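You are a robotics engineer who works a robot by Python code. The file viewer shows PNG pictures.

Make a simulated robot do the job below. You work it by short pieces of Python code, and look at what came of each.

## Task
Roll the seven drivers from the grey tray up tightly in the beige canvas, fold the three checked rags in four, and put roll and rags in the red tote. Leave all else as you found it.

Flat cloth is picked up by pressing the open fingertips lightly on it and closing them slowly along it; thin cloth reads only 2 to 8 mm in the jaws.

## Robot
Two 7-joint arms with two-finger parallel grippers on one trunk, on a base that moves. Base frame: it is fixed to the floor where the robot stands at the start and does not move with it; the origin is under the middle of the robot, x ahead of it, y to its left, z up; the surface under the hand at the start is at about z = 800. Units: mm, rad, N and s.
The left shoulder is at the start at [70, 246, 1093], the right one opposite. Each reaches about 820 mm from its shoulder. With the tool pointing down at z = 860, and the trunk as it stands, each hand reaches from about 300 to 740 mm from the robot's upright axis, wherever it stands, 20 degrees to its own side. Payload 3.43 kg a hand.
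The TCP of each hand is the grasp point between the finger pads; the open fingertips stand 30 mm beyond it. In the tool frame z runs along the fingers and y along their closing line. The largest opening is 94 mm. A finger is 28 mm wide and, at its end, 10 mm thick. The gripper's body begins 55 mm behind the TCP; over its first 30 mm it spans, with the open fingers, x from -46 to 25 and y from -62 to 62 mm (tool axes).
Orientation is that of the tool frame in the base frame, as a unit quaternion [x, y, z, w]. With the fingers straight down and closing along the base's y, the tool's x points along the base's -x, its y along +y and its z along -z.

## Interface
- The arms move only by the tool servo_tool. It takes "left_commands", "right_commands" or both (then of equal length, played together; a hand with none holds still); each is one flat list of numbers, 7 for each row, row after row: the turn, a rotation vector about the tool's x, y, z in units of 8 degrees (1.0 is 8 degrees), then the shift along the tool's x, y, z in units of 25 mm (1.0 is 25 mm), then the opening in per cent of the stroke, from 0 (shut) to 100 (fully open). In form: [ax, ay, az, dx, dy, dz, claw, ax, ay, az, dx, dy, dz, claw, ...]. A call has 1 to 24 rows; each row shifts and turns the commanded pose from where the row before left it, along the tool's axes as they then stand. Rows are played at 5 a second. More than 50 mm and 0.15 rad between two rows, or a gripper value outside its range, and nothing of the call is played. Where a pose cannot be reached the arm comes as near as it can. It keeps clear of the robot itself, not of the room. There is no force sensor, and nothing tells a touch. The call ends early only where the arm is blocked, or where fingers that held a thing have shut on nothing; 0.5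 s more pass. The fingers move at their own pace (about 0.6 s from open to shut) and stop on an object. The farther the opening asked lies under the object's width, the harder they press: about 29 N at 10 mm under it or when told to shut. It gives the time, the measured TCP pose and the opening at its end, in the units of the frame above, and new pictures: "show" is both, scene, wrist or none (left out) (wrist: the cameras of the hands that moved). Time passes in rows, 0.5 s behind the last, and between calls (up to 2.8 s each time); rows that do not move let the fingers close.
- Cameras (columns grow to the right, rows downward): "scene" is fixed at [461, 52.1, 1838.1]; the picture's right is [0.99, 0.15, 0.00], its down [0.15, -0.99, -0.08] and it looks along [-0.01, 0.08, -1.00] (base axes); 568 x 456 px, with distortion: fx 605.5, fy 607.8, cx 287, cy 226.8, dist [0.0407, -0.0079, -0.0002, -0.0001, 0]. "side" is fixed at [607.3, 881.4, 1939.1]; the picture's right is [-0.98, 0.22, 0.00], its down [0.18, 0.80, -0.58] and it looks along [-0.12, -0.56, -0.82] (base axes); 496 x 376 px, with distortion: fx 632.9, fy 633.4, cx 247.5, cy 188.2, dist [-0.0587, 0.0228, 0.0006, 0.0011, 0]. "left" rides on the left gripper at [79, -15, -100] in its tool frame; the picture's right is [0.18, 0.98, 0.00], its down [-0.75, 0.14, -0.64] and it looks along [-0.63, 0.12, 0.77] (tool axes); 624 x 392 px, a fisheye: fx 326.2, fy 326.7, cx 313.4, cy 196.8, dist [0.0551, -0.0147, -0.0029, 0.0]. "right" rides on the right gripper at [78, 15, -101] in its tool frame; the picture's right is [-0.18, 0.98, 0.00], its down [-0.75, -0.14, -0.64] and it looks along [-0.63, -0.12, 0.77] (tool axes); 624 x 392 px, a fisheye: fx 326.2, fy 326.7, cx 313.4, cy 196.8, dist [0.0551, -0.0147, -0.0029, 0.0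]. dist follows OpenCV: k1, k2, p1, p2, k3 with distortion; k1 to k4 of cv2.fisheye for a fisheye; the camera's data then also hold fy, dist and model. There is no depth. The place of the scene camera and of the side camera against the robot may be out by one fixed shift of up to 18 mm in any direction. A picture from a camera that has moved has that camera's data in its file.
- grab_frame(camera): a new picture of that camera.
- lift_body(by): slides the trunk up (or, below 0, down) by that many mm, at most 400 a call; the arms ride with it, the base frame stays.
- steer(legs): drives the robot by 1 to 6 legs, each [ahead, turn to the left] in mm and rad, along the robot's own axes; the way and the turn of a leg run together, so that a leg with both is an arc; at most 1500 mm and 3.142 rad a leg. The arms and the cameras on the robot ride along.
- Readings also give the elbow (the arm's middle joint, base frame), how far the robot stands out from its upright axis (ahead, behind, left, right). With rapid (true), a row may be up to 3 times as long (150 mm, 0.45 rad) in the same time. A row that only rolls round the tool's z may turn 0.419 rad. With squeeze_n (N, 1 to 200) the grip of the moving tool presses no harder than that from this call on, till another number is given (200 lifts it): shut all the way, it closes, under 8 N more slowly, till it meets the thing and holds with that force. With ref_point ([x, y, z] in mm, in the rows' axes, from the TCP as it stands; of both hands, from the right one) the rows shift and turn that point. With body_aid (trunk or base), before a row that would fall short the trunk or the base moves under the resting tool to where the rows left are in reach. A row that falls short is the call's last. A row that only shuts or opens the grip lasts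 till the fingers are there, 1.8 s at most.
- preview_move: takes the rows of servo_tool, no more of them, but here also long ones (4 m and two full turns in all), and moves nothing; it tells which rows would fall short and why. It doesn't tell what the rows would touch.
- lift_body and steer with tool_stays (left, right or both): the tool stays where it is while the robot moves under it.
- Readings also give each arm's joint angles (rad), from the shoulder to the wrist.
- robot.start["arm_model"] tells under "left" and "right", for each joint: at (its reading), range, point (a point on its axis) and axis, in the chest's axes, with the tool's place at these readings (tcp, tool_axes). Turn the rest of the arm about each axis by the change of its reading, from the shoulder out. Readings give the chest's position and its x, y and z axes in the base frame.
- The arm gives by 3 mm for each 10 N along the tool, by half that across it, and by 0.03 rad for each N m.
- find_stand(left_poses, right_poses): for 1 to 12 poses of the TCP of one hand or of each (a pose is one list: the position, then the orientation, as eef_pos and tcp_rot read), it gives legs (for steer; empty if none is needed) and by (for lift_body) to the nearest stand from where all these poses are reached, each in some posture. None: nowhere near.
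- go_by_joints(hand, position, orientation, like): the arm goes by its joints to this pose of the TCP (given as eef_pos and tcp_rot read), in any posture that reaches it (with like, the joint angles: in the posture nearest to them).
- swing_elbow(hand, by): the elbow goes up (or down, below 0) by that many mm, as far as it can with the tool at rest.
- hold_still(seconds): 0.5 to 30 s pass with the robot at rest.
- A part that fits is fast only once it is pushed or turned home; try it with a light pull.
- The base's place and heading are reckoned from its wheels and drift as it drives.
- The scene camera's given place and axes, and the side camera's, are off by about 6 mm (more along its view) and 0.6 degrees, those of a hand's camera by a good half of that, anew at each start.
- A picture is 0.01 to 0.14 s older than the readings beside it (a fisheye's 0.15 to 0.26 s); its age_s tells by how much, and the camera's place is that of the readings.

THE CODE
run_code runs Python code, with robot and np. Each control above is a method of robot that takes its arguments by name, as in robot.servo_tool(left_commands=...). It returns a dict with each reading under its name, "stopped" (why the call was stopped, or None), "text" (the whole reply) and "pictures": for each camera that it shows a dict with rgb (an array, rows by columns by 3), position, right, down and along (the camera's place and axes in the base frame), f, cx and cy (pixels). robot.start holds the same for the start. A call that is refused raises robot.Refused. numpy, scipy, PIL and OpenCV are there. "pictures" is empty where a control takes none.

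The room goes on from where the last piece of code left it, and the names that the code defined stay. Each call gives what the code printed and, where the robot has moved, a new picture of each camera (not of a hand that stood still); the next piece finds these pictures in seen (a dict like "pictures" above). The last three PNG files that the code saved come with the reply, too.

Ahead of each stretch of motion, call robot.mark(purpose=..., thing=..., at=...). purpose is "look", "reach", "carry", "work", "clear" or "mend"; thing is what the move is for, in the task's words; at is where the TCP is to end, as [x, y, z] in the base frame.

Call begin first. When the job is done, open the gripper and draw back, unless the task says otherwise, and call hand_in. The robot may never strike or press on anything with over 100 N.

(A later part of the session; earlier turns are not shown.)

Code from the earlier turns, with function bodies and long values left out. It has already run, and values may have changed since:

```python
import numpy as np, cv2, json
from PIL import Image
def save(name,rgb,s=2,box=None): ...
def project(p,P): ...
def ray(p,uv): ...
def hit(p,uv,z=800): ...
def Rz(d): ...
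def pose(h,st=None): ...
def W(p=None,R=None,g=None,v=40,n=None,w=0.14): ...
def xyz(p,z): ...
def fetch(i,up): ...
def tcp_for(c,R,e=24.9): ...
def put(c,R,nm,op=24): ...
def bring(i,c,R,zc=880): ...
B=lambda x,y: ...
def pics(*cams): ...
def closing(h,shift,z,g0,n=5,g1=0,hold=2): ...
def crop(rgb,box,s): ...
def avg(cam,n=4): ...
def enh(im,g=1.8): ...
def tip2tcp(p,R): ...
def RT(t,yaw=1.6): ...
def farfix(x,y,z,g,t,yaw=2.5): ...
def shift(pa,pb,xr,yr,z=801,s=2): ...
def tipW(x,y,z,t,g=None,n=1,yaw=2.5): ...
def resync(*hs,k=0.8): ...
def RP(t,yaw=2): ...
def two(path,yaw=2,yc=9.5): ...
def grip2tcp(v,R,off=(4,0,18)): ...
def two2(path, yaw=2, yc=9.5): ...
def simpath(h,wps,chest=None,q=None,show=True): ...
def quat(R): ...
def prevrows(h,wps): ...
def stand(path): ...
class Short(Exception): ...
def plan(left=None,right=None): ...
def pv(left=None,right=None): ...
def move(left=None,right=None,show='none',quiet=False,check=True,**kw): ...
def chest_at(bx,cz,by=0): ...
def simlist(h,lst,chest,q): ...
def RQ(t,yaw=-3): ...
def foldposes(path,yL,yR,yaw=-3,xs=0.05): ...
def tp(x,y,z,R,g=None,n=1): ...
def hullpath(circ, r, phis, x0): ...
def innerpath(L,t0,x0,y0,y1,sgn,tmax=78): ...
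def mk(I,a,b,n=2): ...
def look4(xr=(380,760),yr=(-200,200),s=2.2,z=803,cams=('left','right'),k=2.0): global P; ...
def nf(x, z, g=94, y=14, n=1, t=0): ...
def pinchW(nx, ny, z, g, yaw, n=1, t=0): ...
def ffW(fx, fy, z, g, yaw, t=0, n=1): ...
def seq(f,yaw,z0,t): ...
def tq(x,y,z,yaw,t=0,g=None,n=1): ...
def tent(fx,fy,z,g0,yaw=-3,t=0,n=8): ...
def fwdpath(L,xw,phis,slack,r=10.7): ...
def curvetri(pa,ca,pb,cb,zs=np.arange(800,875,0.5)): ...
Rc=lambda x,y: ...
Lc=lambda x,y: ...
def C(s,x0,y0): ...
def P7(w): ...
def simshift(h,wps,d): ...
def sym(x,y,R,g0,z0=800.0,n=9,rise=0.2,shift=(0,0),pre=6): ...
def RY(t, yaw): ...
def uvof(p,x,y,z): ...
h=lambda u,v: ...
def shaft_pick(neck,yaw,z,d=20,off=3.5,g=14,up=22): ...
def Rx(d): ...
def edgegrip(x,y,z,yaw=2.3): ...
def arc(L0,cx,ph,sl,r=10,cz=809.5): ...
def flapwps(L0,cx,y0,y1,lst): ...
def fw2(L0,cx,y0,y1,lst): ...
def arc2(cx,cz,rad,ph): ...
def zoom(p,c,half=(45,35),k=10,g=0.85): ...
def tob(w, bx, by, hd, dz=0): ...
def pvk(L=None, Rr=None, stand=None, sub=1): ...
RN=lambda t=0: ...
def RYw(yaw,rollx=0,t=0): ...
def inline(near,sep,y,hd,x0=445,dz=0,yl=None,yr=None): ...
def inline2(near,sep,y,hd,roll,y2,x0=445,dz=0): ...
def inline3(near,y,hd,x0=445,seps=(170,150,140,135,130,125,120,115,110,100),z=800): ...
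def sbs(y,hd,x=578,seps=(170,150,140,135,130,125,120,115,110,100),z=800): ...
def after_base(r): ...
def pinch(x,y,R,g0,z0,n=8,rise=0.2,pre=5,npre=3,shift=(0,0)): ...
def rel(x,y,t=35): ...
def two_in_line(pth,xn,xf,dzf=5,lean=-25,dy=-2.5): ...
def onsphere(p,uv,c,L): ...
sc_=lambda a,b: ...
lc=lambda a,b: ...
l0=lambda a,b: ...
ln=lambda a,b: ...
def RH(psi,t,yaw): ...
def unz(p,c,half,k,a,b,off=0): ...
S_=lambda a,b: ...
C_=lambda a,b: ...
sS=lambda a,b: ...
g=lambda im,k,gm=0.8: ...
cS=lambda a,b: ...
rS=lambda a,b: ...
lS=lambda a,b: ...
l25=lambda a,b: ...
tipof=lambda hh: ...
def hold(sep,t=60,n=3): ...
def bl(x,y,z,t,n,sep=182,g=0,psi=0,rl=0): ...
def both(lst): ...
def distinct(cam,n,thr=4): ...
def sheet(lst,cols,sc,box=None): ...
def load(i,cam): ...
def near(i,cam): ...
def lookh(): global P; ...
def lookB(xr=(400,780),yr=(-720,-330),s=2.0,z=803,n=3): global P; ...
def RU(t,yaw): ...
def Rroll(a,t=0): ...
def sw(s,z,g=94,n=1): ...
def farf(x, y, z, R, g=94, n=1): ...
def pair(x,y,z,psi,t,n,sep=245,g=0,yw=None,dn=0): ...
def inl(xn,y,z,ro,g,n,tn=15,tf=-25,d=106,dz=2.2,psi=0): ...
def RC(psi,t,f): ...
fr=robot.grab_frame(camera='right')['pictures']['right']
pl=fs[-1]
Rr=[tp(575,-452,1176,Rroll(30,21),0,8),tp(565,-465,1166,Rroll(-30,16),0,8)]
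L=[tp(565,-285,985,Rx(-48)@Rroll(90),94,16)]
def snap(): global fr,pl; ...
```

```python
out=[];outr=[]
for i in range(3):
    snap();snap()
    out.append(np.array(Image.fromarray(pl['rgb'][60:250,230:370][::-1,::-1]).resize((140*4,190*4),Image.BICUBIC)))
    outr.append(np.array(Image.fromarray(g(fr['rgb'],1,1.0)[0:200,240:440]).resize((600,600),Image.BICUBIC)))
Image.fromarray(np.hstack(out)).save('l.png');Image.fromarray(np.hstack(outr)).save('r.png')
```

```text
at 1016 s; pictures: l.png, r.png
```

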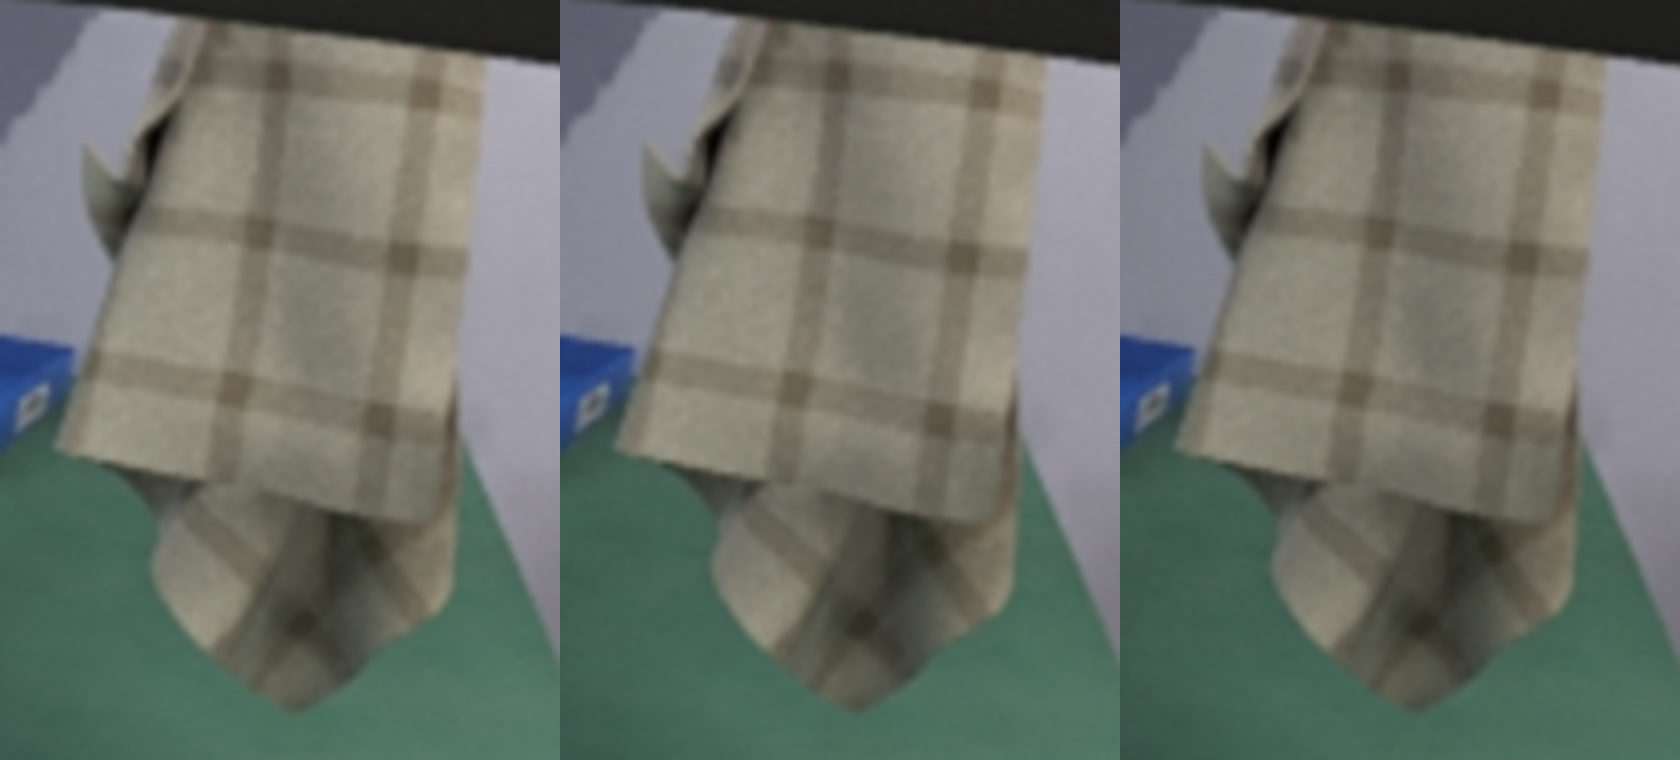

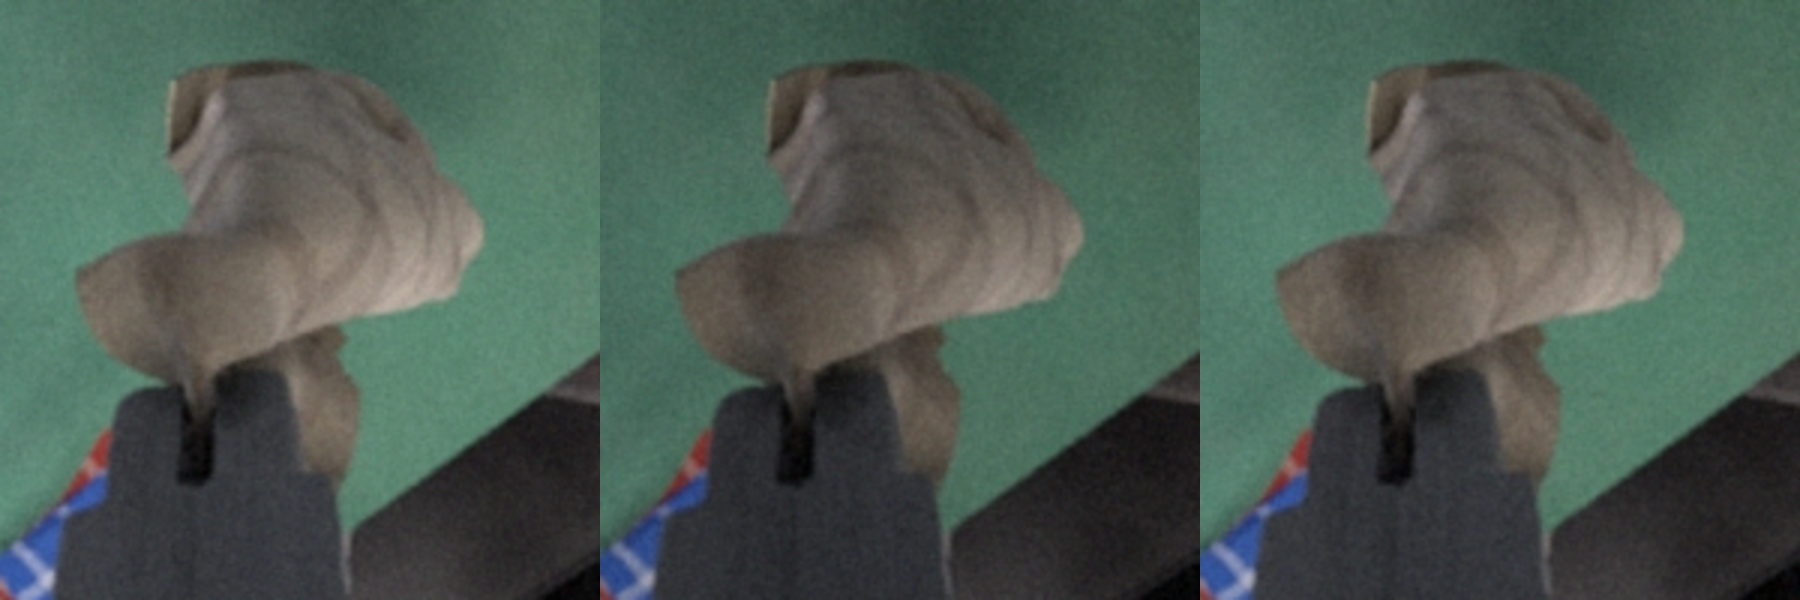

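```python
from scipy.optimize import least_squares
def px(X,Y): return np.array([[429.4-X/5,259.4-Y/5]])
pts={(1,2):(648,143),(0,2):(833,165),(1,1):(625,342),(0,1):(805,372),(1,0):(592,537),(0,0):(773,577),(2,0):(410,505)}
o=np.array(pl['position']);D={k:ray(pl,px(*v))[0] for k,v in pts.items()}
ks=list(D)[:6]
def res(t):
    Q={k:o+t[i]*D[k] for i,k in enumerate(ks)};r=[]
    for a in ks:
        for b in ks:
            if a<b: r.append(np.linalg.norm(Q[a]-Q[b])-38*np.hypot(a[0]-b[0],a[1]-b[1]))
    return r
for s in (0,1):
    t0=np.array([310+(8 if s else -8)*(k[0]-.5)*2 for k in ks],float)
    so=least_squares(res,t0);print(so.cost)
    for i,k in enumerate(ks): print(k,np.round(o+so.x[i]*D[k]),round(so.x[i]))
for nm,v in dict(corner=(843,702),fold=(370,607),tip=(672,938),c4=(405,230),rt=(865,790),lt=(490,760)).items():
    d=ray(pl,px(*v))[0];print(nm,[np.round(o+d*(y-o[1])/d[1]).tolist() for y in (-420,-450,-480)])
for nm,v in dict(a=(550,110),b=(545,205),c=(962,300),d=(930,390),e=(700,82),f=(780,445),g=(800,530),h=(422,365)).items():
    uv=np.array([[160+v[0]/4,v[1]/4]]);print(nm,[np.round(hit(fr,uv,z)).tolist() for z in (860,920,980,1140)])
```

```text
13.398591481989325
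(1, 2) [ 577. -443. 1033.] 309
(0, 2) [ 542. -450. 1034.] 314
(1, 1) [ 576. -433.  996.] 298
(0, 1) [ 542. -449.  994.] 313
(1, 0) [ 575. -421.  961.] 290
(0, 0) [ 542. -440.  955.] 308
0.23096515791650118
(1, 2) [ 578. -447. 1033.] 312
(0, 2) [ 542. -433. 1033.] 297
(1, 1) [ 577. -449.  995.] 314
(0, 1) [ 542. -433.  995.] 297
(1, 0) [ 578. -446.  957.] 316
(0, 0) [ 543. -432.  957.] 301
corner [[527.0, -420.0, 939.0], [525.0, -450.0, 931.0], [523.0, -480.0, 923.0]]
fold [[614.0, -420.0, 942.0], [621.0, -450.0, 934.0], [628.0, -480.0, 927.0]]
tip [[550.0, -420.0, 889.0], [551.0, -450.0, 876.0], [551.0, -480.0, 863.0]]
c4 [[616.0, -420.0, 1010.0], [623.0, -450.0, 1010.0], [630.0, -480.0, 1010.0]]
rt [[520.0, -420.0, 923.0], [518.0, -450.0, 914.0], [515.0, -480.0, 904.0]]
lt [[588.0, -420.0, 917.0], [592.0, -450.0, 907.0], [597.0, -480.0, 897.0]]
a [[661.0, -447.0, 860.0], [651.0, -456.0, 920.0], [641.0, -465.0, 980.0], [614.0, -490.0, 1140.0]]
b [[637.0, -425.0, 860.0], [630.0, -437.0, 920.0], [623.0, -449.0, 980.0], [605.0, -482.0, 1140.0]]
c [[527.0, -516.0, 860.0], [535.0, -516.0, 920.0], [543.0, -516.0, 980.0], [563.0, -516.0, 1140.0]]
d [[508.0, -490.0, 860.0], [519.0, -493.0, 920.0], [529.0, -497.0, 980.0], [556.0, -506.0, 1140.0]]
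e [[636.0, -491.0, 860.0], [629.0, -495.0, 920.0], [623.0, -498.0, 980.0], [604.0, -507.0, 1140.0]]
f [[523.0, -437.0, 860.0], [531.0, -447.0, 920.0], [539.0, -458.0, 980.0], [562.0, -486.0, 1140.0]]
g [[494.0, -424.0, 860.0], [506.0, -436.0, 920.0], [518.0, -449.0, 980.0], [551.0, -482.0, 1140.0]]
h [[623.0, -353.0, 860.0], [618.0, -375.0, 920.0], [613.0, -397.0, 980.0], [600.0, -455.0, 1140.0]]
at 1016 s; pictures: none, as the robot has not moved
```

```python
RG=Rx(-78)@Rroll(90)
Rr=[tp(565,-465,1180,Rroll(-70,16),0,8),tp(565,-465,1186,Rroll(-88,16),0,5),tp(565,-465,1188,Rroll(-94,16),0,5)]
L=[tp(580,-320,985,RG,70,18)]
simpath('right',Rr);simpath('left',L+[tp(584,-435,972,RG,50)]);print(pv(L,Rr))
robot.mark(purpose='mend',thing='cream checked rag',at=[584,-406,978])
move(left=L,right=Rr)
```

```text
right [ 557. -465. 1209.] err 0.0 0.000 [2.37 0.7  1.44 1.78 1.29 2.1  1.6 ] elbow [ 351. -746. 1291.] wrist [ 504. -465. 1391.]
right [ 557. -465. 1215.] err 0.0 0.000 [2.36 0.69 1.46 1.77 1.27 2.13 1.9 ] elbow [ 353. -745. 1291.] wrist [ 504. -465. 1397.]
right [ 557. -465. 1217.] err 0.0 0.000 [2.36 0.69 1.47 1.76 1.26 2.14 1.99] elbow [ 353. -744. 1291.] wrist [ 504. -465. 1399.]
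left [ 580. -291.  991.] err 0.0 0.000 [ 0.76  0.85  2.28  1.88 -0.64 -1.01 -0.87] elbow [328. 112. 984.] wrist [ 580. -105. 1031.]
left [ 584. -406.  978.] err 0.0 0.000 [ 0.88  0.56  2.09  1.77 -0.93 -0.83 -0.76] elbow [380.  42. 967.] wrist [ 584. -220. 1018.]
every row is in reach
rows 18 t 1020.3
left pos [ 578.6 -290.5  991.3] err [-1.4  0.2  0.1] angerr 0.005 gap 69.3 q [0.808, 0.88, 2.213, 1.892, -0.607, -0.967, -0.904] elbow [329.0, 118.0, 995.0]
right pos [ 556.2 -465.6 1217.3] err [-0.5 -0.6  0.5] angerr 0.002 gap 3.0 q [2.368, 0.695, 1.464, 1.763, 1.267, 2.135, 1.993] elbow [352.0, -745.0, 1292.0]
at 1020 s; pictures: scene, right, left, side
```

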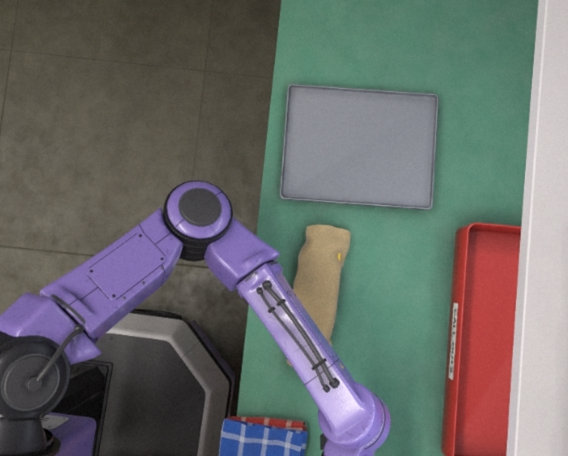

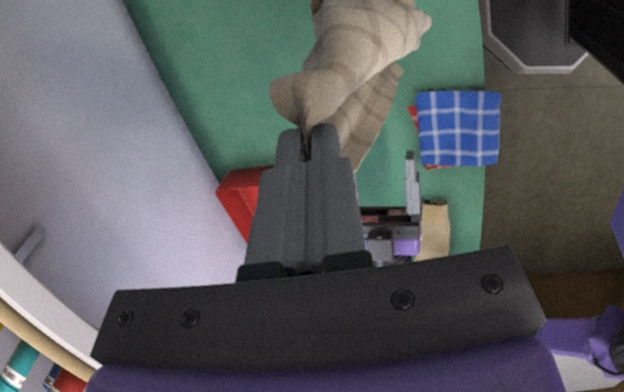

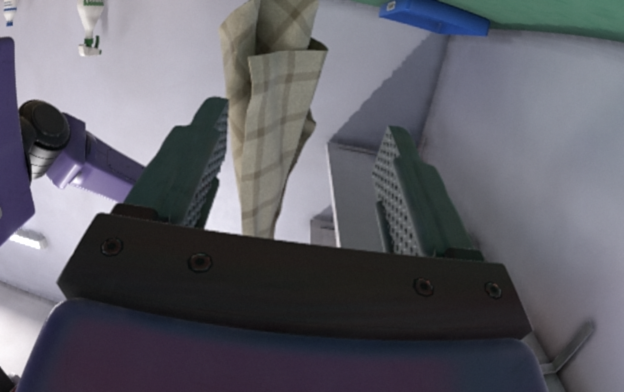

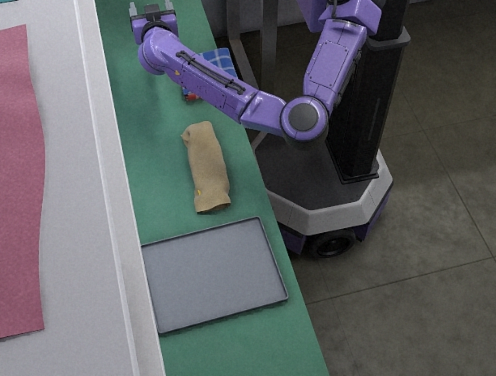

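```python
snap();snap();snap()
Image.fromarray(pl['rgb'][0:260,170:450][::-1,::-1]).resize((280*4,260*4),Image.BICUBIC).save('l.png')
save('r.png',g(fr['rgb'],1,1.0),4,(160,0,460,260))
print(pl['position'],fr['position'])
```

```text
[ 562.1 -177.   934.9] [ 508.5 -541.6 1309.1]
at 1020 s; pictures: l.png, r.png
```

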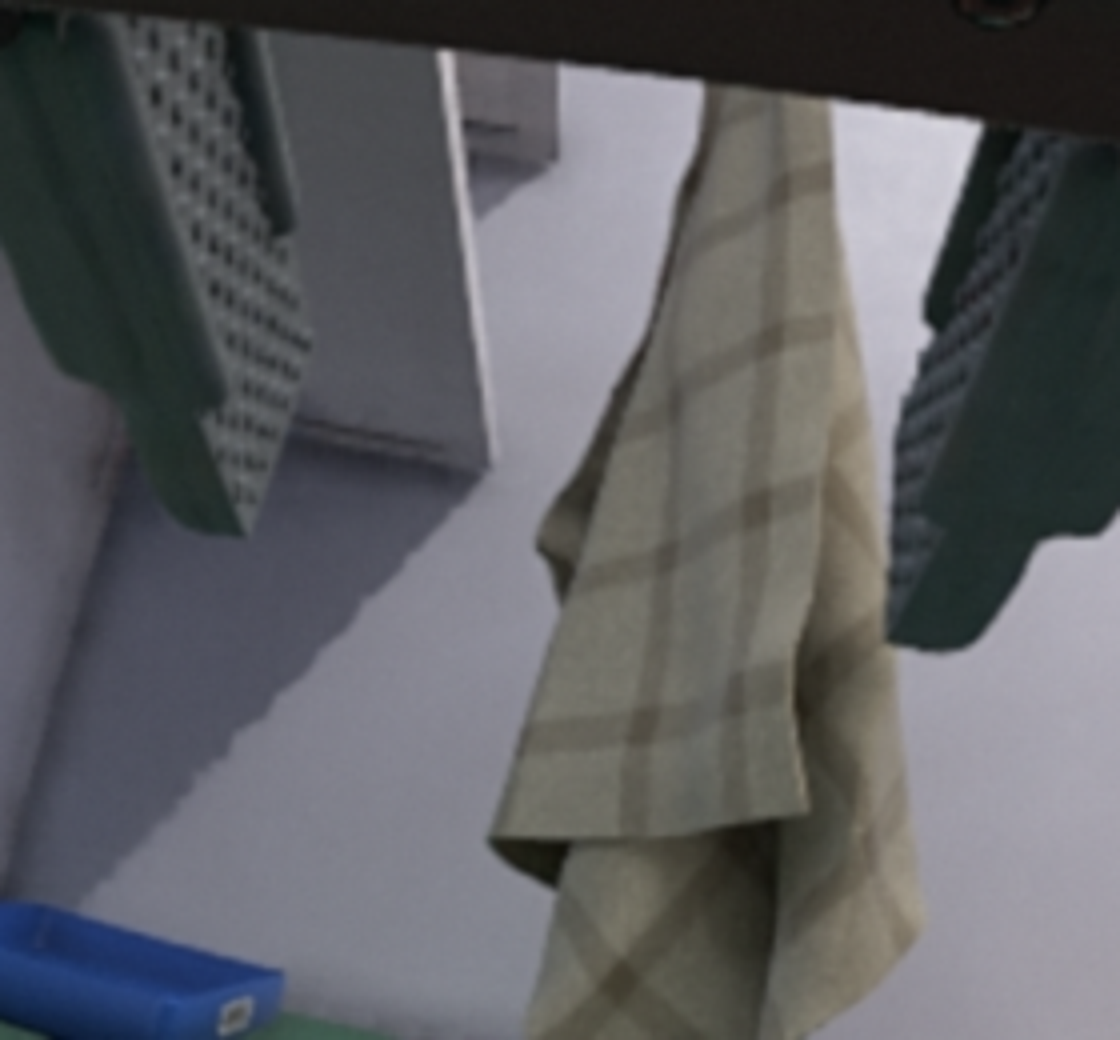

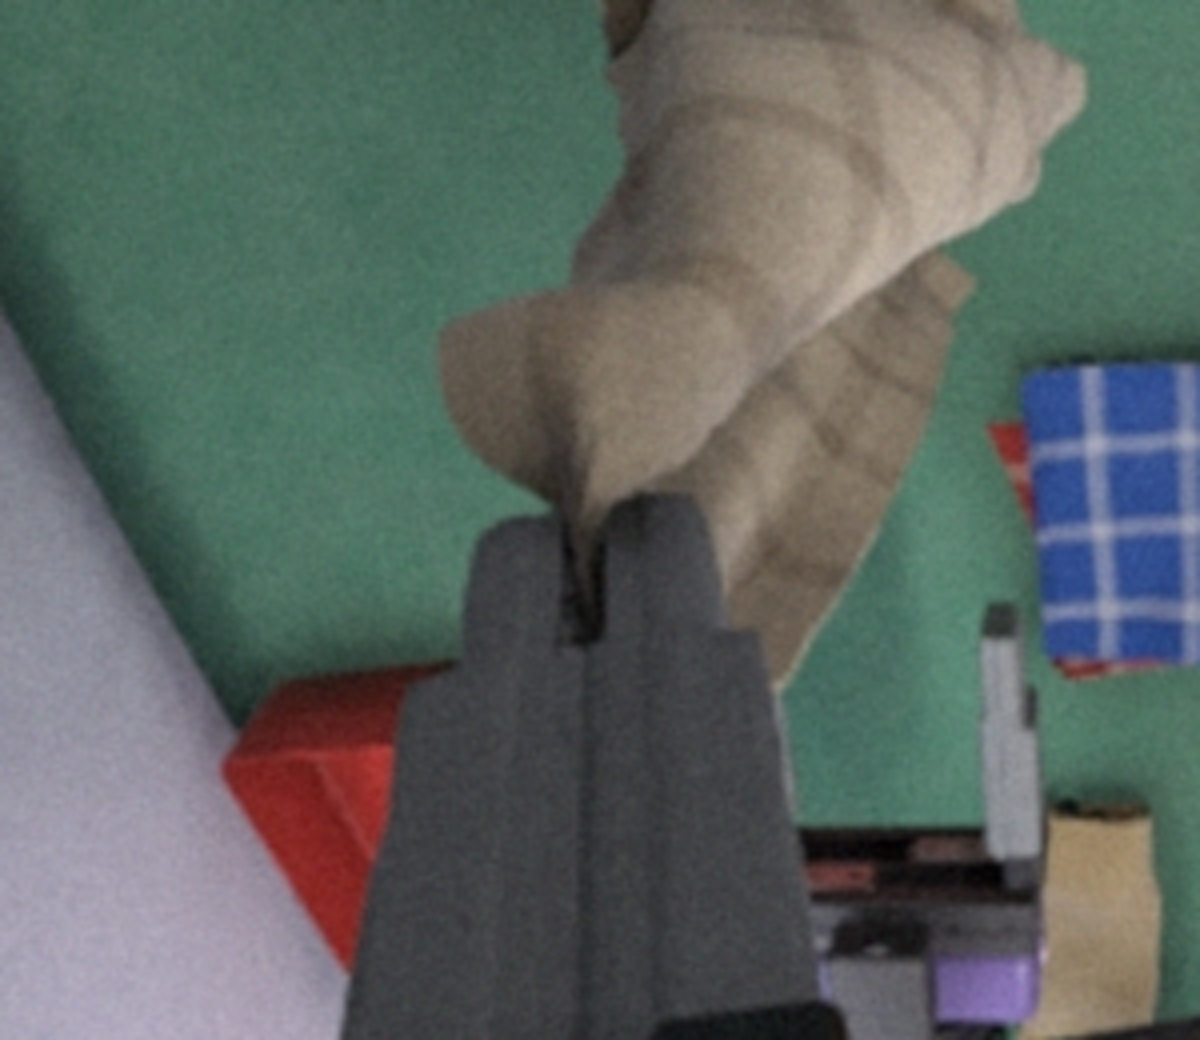

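```python
def tri2(pa,ua,pb,ub):
    oa,ob=np.array(pa['position']),np.array(pb['position']);da=ray(pa,np.array([ua],float))[0];db=ray(pb,np.array([ub],float))[0]
    t=np.linalg.lstsq(np.c_[da,-db],ob-oa,rcond=None)[0];A=oa+t[0]*da;B=ob+t[1]*db
    return np.round((A+B)/2,1),round(np.linalg.norm(A-B),1)
lp=lambda X,Y:(449.4-X/4,259.4-Y/4);rp=lambda X,Y:(159.6+X/4,Y/4-.4)
print('corner',tri2(pl,lp(808,812),fr,rp(975,285)))
print('edge L1',tri2(pl,lp(793,680),fr,rp(950,320)))
print('edge L2',tri2(pl,lp(820,487),fr,rp(935,395)))
print('edge L3',tri2(pl,lp(836,325),fr,rp(892,487)))
print('edge L4',tri2(pl,lp(833,180),fr,rp(835,605)))
print('X L2',tri2(pl,lp(757,512),fr,rp(875,362)))
print('X L3',tri2(pl,lp(768,345),fr,rp(832,445)))
o=np.array(pl['position'])
pts={(0,0):(737,692),(1,0):(640,727),(0,1):(757,512),(1,1):(662,562),(0,2):(768,345),(1,2):(675,400)}
D={k:ray(pl,np.array([lp(*v)]))[0] for k,v in pts.items()};ks=list(D)
so=least_squares(res,np.array([255+28*k[0] for k in ks],float));print(so.cost)
for i,k in enumerate(ks): print(k,np.round(o+so.x[i]*D[k]))
print('cone',tri2(pl,lp(922,925),fr,rp(1035,185)))
```

```text
corner (array([ 534.1, -409.8,  955.6]), np.float64(8.5))
edge L1 (array([ 539.8, -409.3,  978.5]), np.float64(8.6))
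edge L2 (array([ 540.9, -404.1, 1013.4]), np.float64(11.1))
edge L3 (array([ 545.8, -396.4, 1043.5]), np.float64(19.1))
edge L4 (array([ 553. , -387.3, 1072.6]), np.float64(27.0))
X L2 (array([ 552.8, -413.8, 1010.9]), np.float64(14.7))
X L3 (array([ 557.1, -410.7, 1045.5]), np.float64(19.7))
2.9870962110419965
(0, 0) [ 544. -421.  977.]
(1, 0) [ 561. -456.  972.]
(0, 1) [ 545. -426. 1014.]
(1, 1) [ 562. -460. 1010.]
(0, 2) [ 546. -429. 1051.]
(1, 2) [ 564. -461. 1049.]
cone (array([ 511.1, -430.4,  938.3]), np.float64(16.6))
at 1020 s; pictures: none, as the robot has not moved
```

```python
from PIL import ImageDraw
im=Image.fromarray(g(fr['rgb'],1,1.0)[0:260,260:460]).resize((1000,1300),Image.BICUBIC);dr=ImageDraw.Draw(im)
for (X,Y),col in zip([(808,812),(793,680),(820,487),(836,325),(833,180),(922,925)],['red','yellow','cyan','magenta','white','orange']):
    d=ray(pl,np.array([lp(X,Y)]))[0]
    for y in range(-380,-481,-10):
        q=o+d*(y-o[1])/d[1];uv=project(fr,q[None])
        uv=np.array(uv).ravel();a,b=(uv[0]-259.6)*5,(uv[1]+.4)*5;rr=5 if y%50==0 else 2.5
        dr.ellipse([a-rr,b-rr,a+rr,b+rr],fill=col)
im.save('r.png')
```

```text
at 1020 s; pictures: r.png
```

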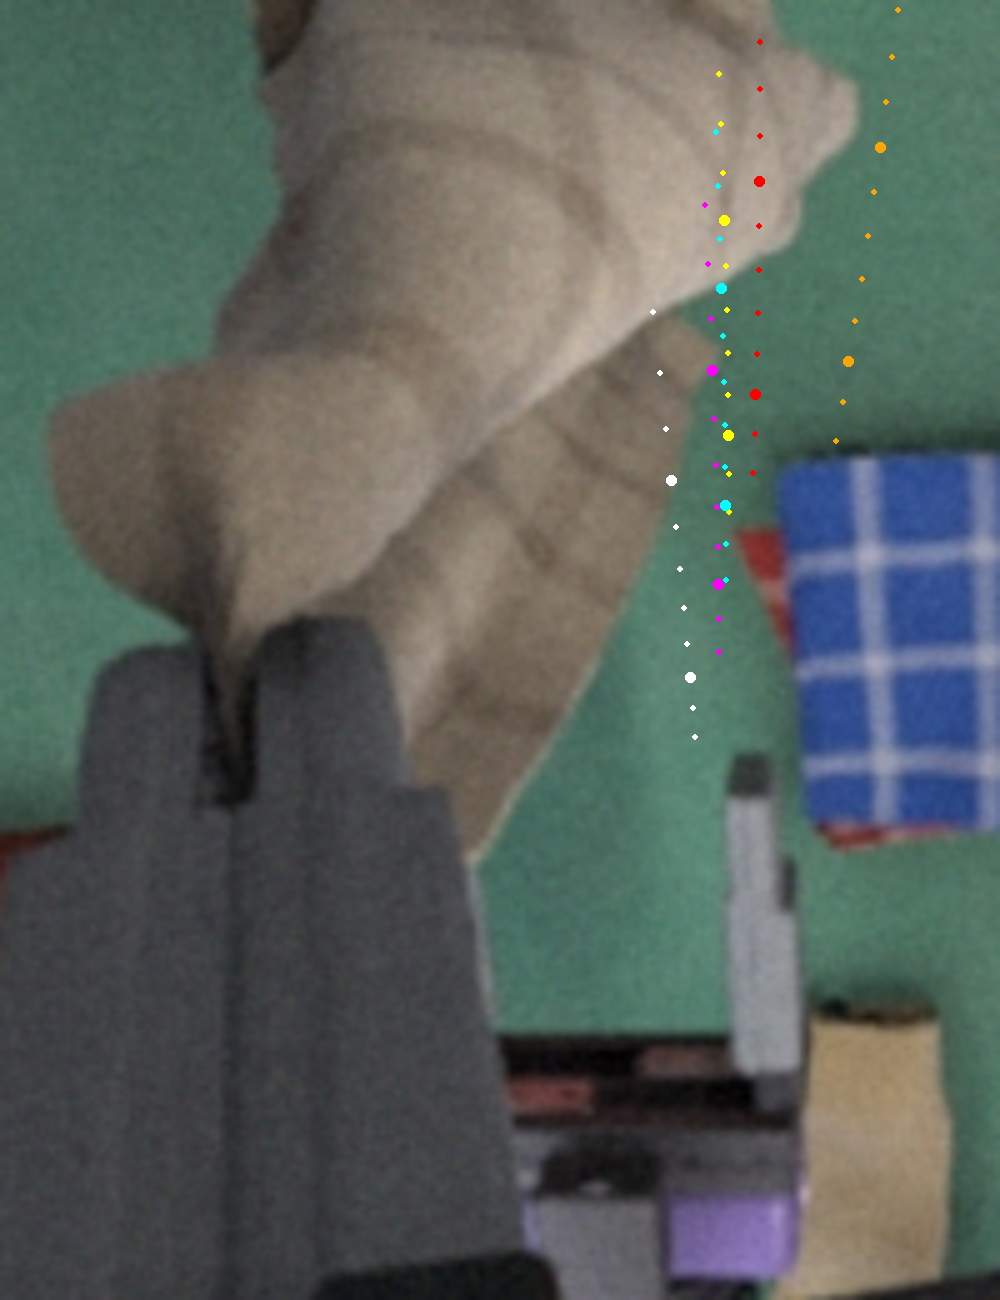

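```python
RG=Rz(15)@Rx(-78)@Rroll(90)
zt=RG[:,2];T=np.array([538,-430,968.])
robot.mark(purpose='reach',thing='cream checked rag',at=(T-30*zt).round().tolist())
move(left=[tp(*(T-45*zt),RG,44,9)])
snap();snap();snap()
Image.fromarray(pl['rgb'][0:260,170:450][::-1,::-1]).resize((280*4,260*4),Image.BICUBIC).save('l.png')
save('r.png',g(fr['rgb'],1,1.0),4,(260,0,520,260))
print(pl['position'],fr['position'])
```

```text
rows 9 t 1022.8
left pos [ 518.4 -359.3  984.4] err [-0.6 -0.2  0.8] angerr 0.002 gap 44.3 q [1.009, 0.946, 1.817, 2.25, -1.618, -0.286, -0.199] elbow [337.0, 128.0, 1025.0]
[ 473.7 -253.3  927.9] [ 508.6 -541.5 1309. ]
at 1023 s; pictures: scene, left, side, l.png, r.png
```

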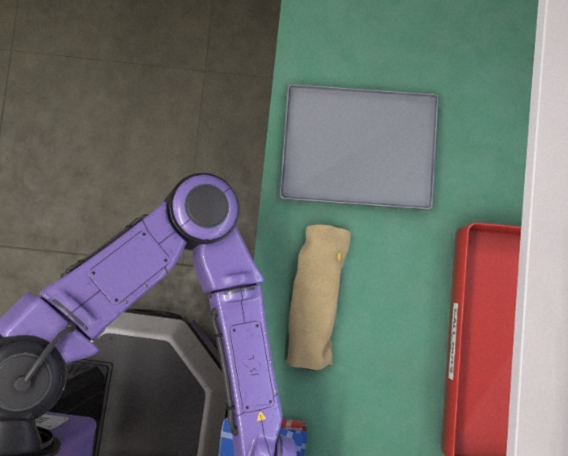

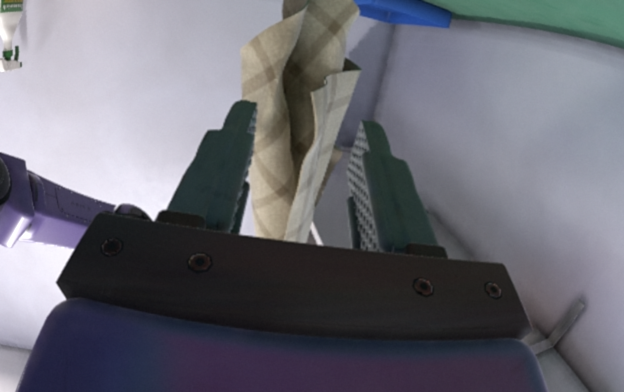

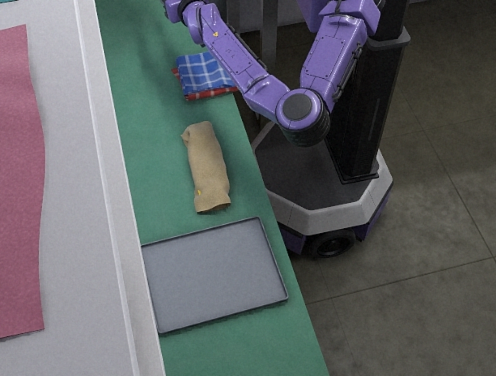

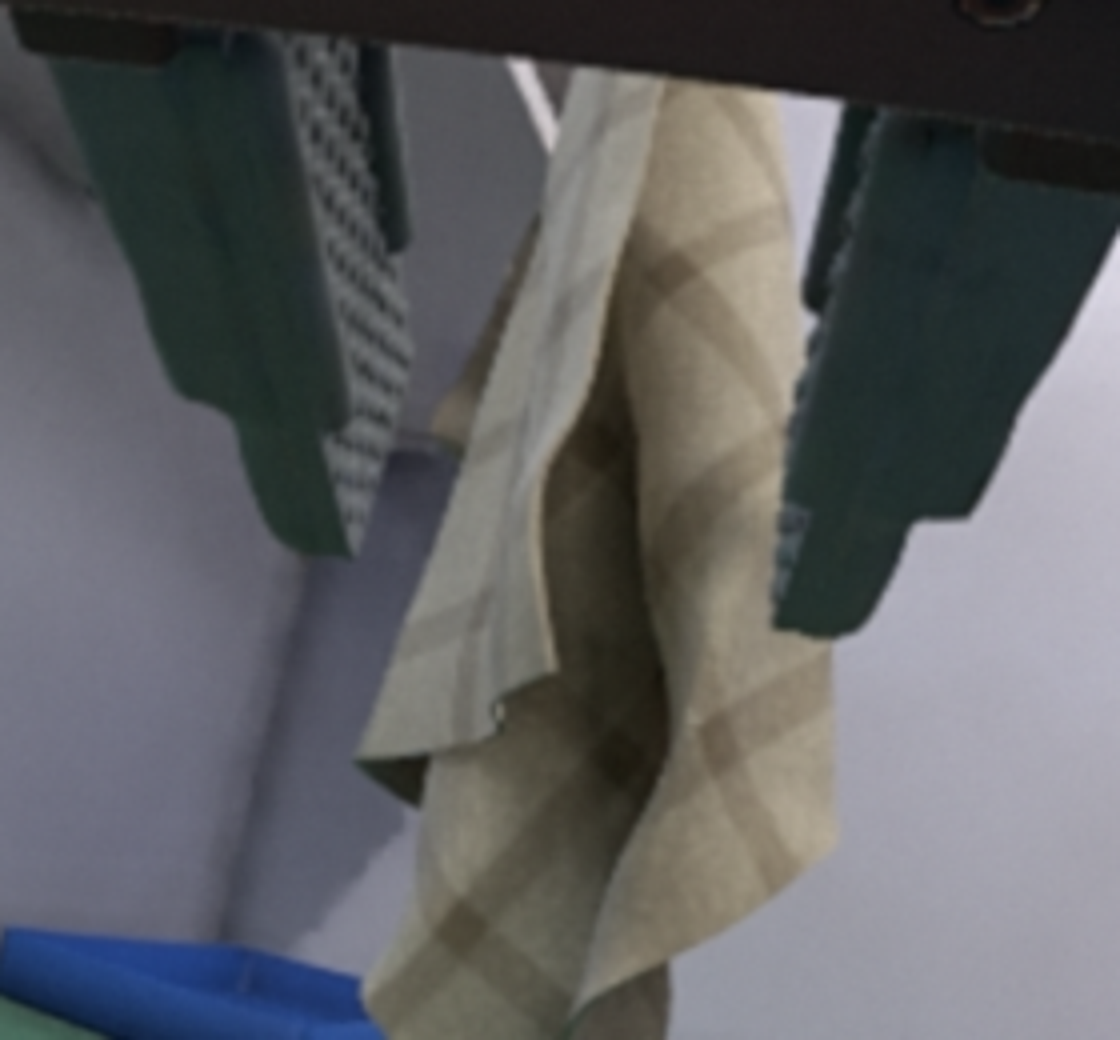

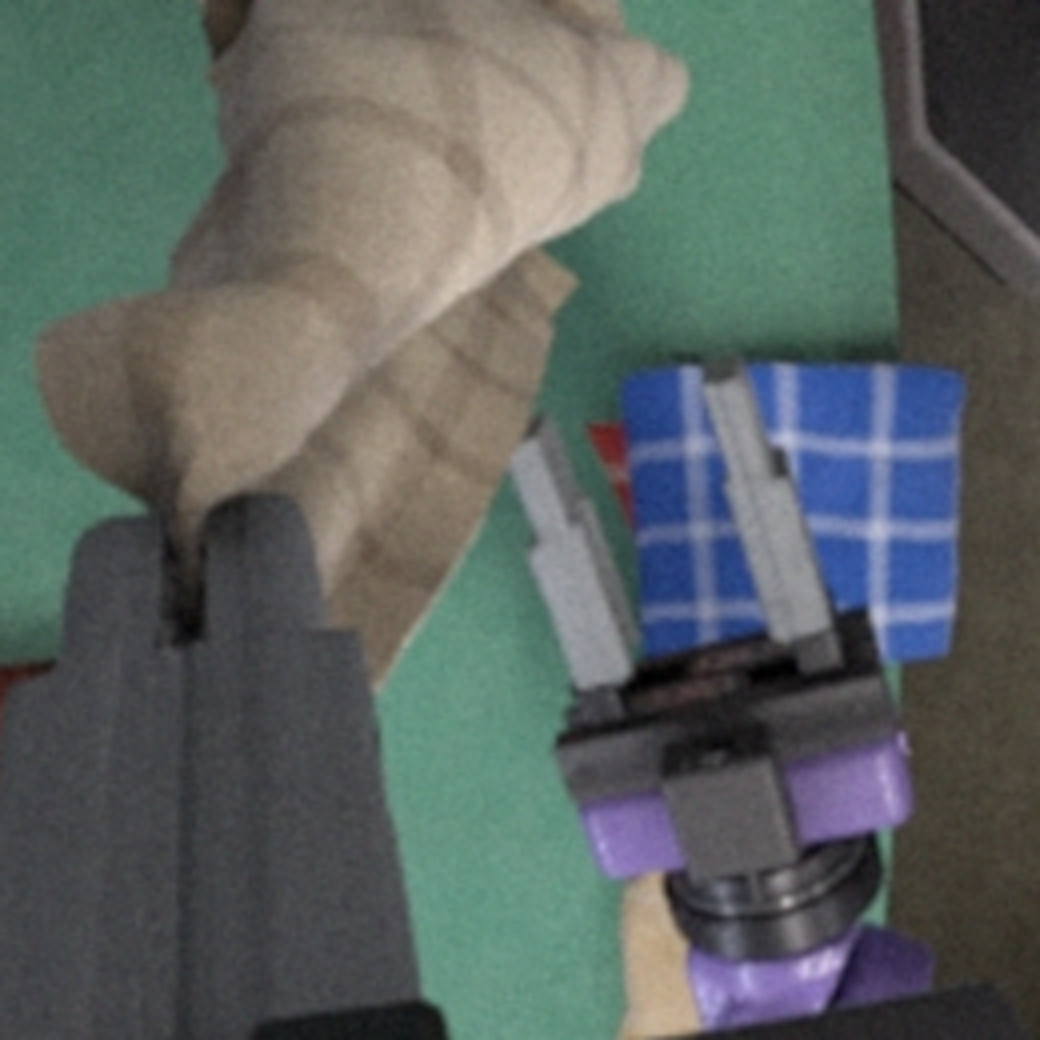

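```python
o2=np.array(pl['position']);d2=ray(pl,np.array([lp(556,670)]))[0]
d1=np.array([529.9,-409.5,955.9])-o;d1/=np.linalg.norm(d1)
t=np.linalg.lstsq(np.c_[d1,-d2],o2-o,rcond=None)[0];A=o+t[0]*d1;B=o2+t[1]*d2;print(A,B)
p,R=pose('left');print('in tool frame from tips',R.T@(B-tipof('left')))
for nm,v in dict(L1=(543,490),b1=(497,705),b2=(460,745),cone=(680,720),cone2=(790,640)).items():
    d=ray(pl,np.array([lp(*v)]))[0];print(nm,[np.round(R.T@(o2+d*s-tipof('left'))).tolist() for s in (170,190,210)])
```

```text
[ 528.60627287 -418.84135273  956.74373509] [ 528.60900067 -418.84311255  956.728434  ]
in tool frame from tips [14.50185961 -5.39405928 34.62137188]
L1 [[-3.0, -0.0, 18.0], [-13.0, 1.0, 36.0], [-23.0, 3.0, 53.0]]
b1 [[23.0, 1.0, 30.0], [16.0, 3.0, 49.0], [9.0, 5.0, 67.0]]
b2 [[28.0, 4.0, 31.0], [22.0, 7.0, 50.0], [16.0, 9.0, 69.0]]
cone [[20.0, -22.0, 30.0], [14.0, -23.0, 49.0], [7.0, -24.0, 67.0]]
cone2 [[10.0, -35.0, 24.0], [1.0, -37.0, 43.0], [-7.0, -39.0, 61.0]]
at 1023 s; pictures: none, as the robot has not moved
```

```python
T=tipof('left')+R@np.array([2.5,1.0,55])
print(T)
robot.mark(purpose='reach',thing='cream checked rag',at=(T-30*zt).round().tolist())
move(left=[tp(*(T-35*zt),RG,28,3),tp(*T,RG,28,5),W(n=1),W(g=14,n=1),W(g=0,n=1),W(n=2)])
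snap();snap()
Image.fromarray(pl['rgb'][0:260,170:450][::-1,::-1]).resize((280*4,260*4),Image.BICUBIC).save('l.png')
save('r.png',g(fr['rgb'],1,1.0),4,(260,0,520,260))
```

```text
[ 540.58560264 -438.87109467  964.18886624]
rows 13 t 1035.4
left pos [ 532.1 -410.5  970.9] err [-0.9  0.   0.5] angerr 0.004 gap 2.1 q [0.963, 0.735, 1.831, 2.121, -1.89, -0.342, 0.035] elbow [367.0, 84.0, 994.0]
at 1035 s; pictures: scene, left, side, l.png, r.png
```

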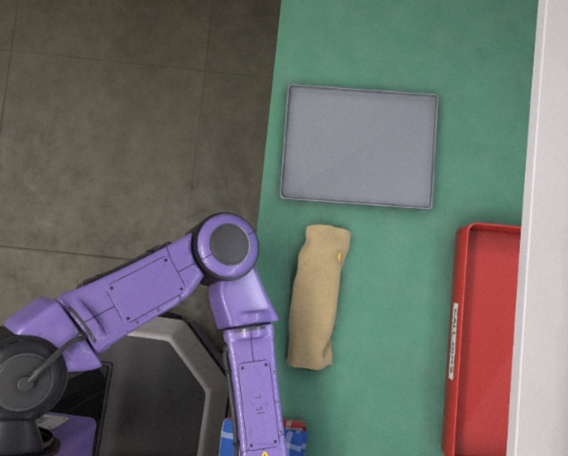

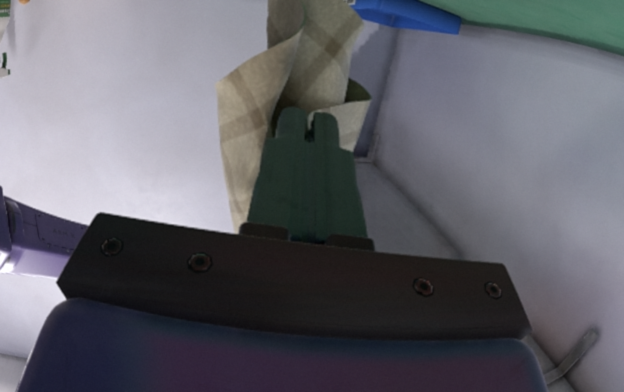

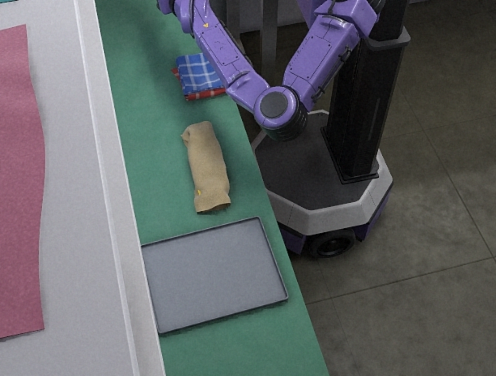

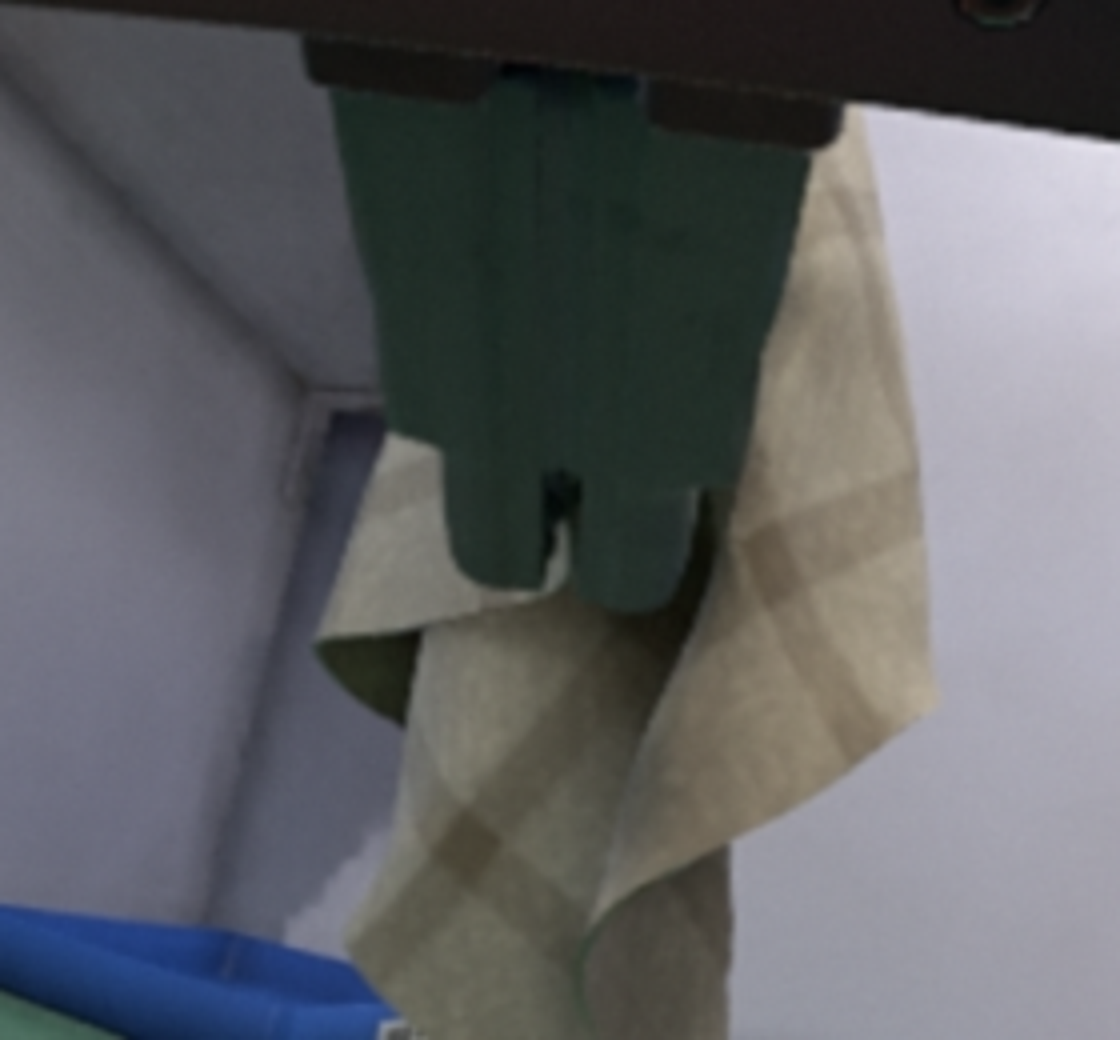

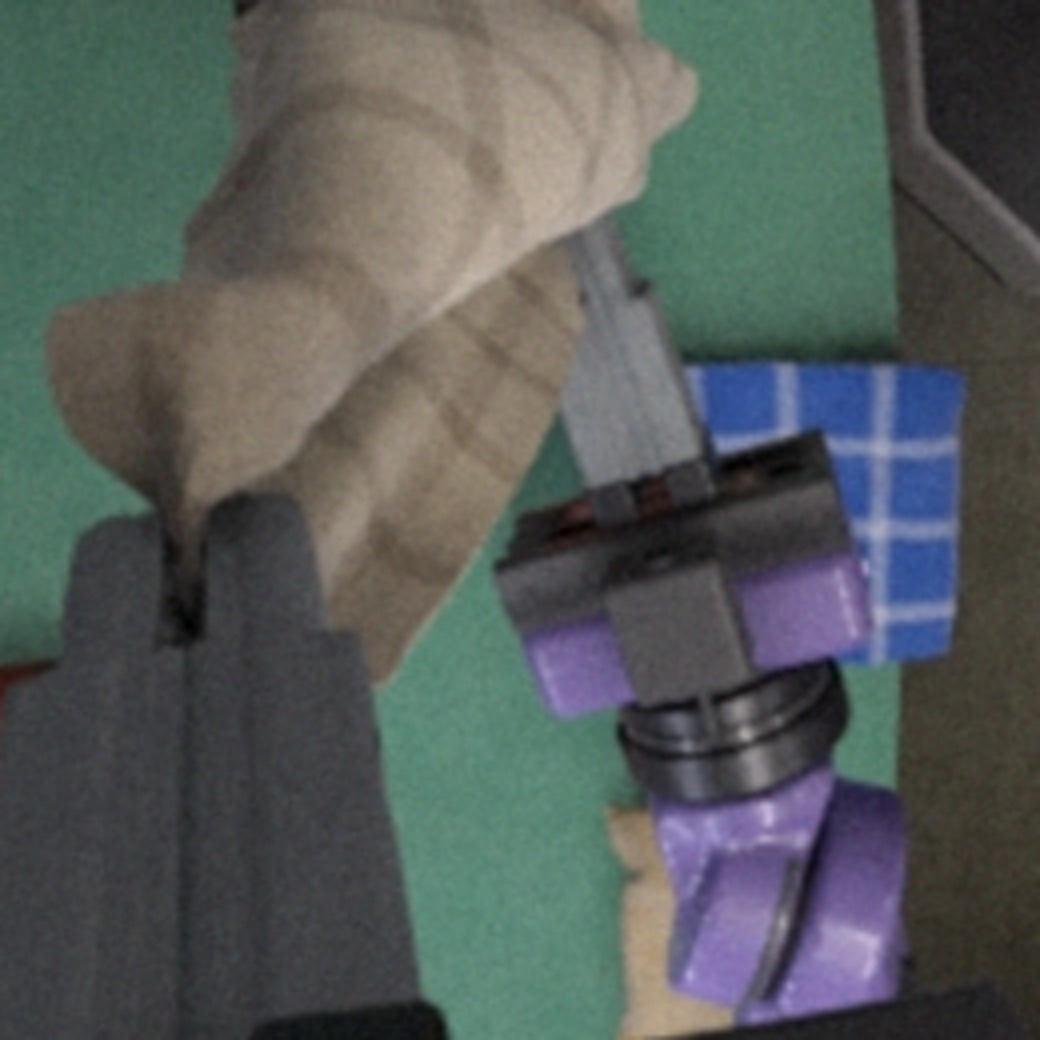

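```python
print(np.round(RT(20,0)[:,2],2),np.round(Rroll(90,20)[:,2],2))
L=[];Rr=[]
L0=tipof('left');R0=tipof('right');print(np.linalg.norm(L0-R0))
for f,n in [(0.25,4),(0.5,4),(0.75,4),(1,5)]:
    ph=np.radians(7+83*f);Lp=L0+(np.array([490,-366,1100])-L0)*f
    dx=25+(10-25)*f;s=np.sqrt(225**2-dx**2)
    Rp=Lp+np.array([dx,-s*np.sin(ph),s*np.cos(ph)])
    L.append(tp(*Lp,Rz(15-12.4*f)@Rx(-78+80*f)@Rroll(90),0,n));Rr.append(tp(*Rp,Rroll(-94+6.6*f,16*(1-f)),0,n))
simpath('left',L);simpath('right',Rr);print(pv(L,Rr))
```

```text
[ 0.34  0.   -0.94] [ 0.34  0.   -0.94]
226.6302668783174
left [ 522. -396. 1014.] err 0.0 0.000 [ 1.29  0.73  1.82  2.16 -1.52 -0.84  0.26] elbow [ 399.   82. 1064.] wrist [ 489. -238. 1115.]
left [ 512. -384. 1056.] err 0.0 0.000 [ 1.61  0.61  1.78  2.05 -1.09 -1.3   0.4 ] elbow [ 425.   53. 1138.] wrist [ 494. -269. 1206.]
left [ 501. -375. 1095.] err 0.0 0.000 [ 1.88  0.43  1.7   1.86 -0.69 -1.71  0.51] elbow [ 432.    7. 1210.] wrist [ 496. -317. 1275.]
left [ 490. -367. 1130.] err 0.0 0.000 [ 2.13  0.24  1.57  1.65 -0.31 -2.09  0.61] elbow [ 416.  -49. 1275.] wrist [ 490. -374. 1320.]
right [ 542. -525. 1226.] err 0.0 0.000 [2.45 0.84 1.39 1.79 1.27 2.25 1.78] elbow [ 323. -778. 1284.] wrist [ 503. -525. 1412.]
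right [ 528. -570. 1211.] err 0.0 0.000 [2.5  0.97 1.31 1.85 1.25 2.32 1.63] elbow [ 301. -805. 1267.] wrist [ 502. -570. 1399.]
right [ 514. -594. 1176.] err 0.0 0.000 [2.49 1.08 1.26 1.94 1.23 2.34 1.57] elbow [ 288. -824. 1245.] wrist [ 501. -594. 1365.]
right [ 500. -591. 1130.] err 0.0 0.000 [2.42 1.13 1.25 2.05 1.26 2.28 1.63] elbow [ 288. -833. 1226.] wrist [ 500. -591. 1320.]
every row is in reach
at 1035 s; pictures: scene, side
```

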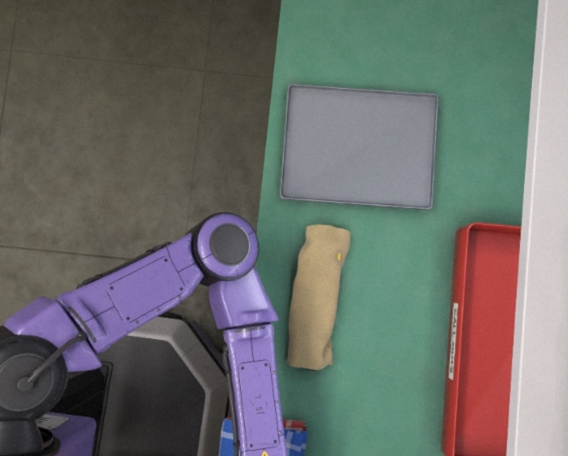

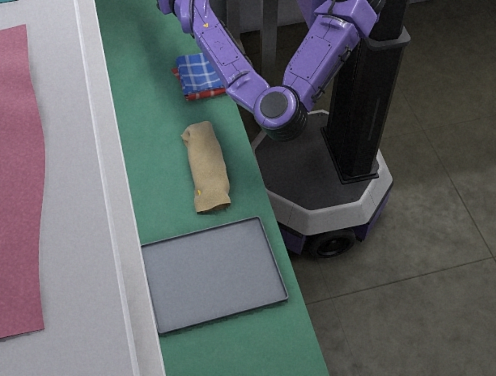

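```python
L=[];Rr=[]
for f,n in [(0.25,4),(0.5,4),(0.75,4),(1,5)]:
    ph=np.radians(7+83*f);Lp=L0+(np.array([490,-372,1108])-L0)*f
    dx=25+(10-25)*f;s=np.sqrt(224**2-dx**2)
    Rp=Lp+np.array([dx,-s*np.sin(ph),s*np.cos(ph)])
    L.append(tp(*Lp,Rz(15-12.4*f)@Rx(-78+80*f)@Rroll(90),0,n));Rr.append(tp(*Rp,Rroll(-94+6.6*f,16*(1-f)),0,n))
robot.mark(purpose='mend',thing='cream checked rag',at=[490,-372,1138])
move(left=L,right=Rr)
```

```text
rows 17 t 1039.4
left pos [ 489.6 -374.2 1139. ] err [-0.4 -1.2  1. ] angerr 0.002 gap 2.1 q [2.157, 0.209, 1.569, 1.609, -0.278, -2.1, 0.607] elbow [414.0, -57.0, 1282.0]
right pos [ 498.8 -595.6 1138. ] err [-1.2  0.2  0. ] angerr 0.002 gap 2.9 q [2.424, 1.141, 1.26, 2.033, 1.239, 2.323, 1.587] elbow [286.0, -834.0, 1226.0]
at 1040 s; pictures: scene, right, left, side
```

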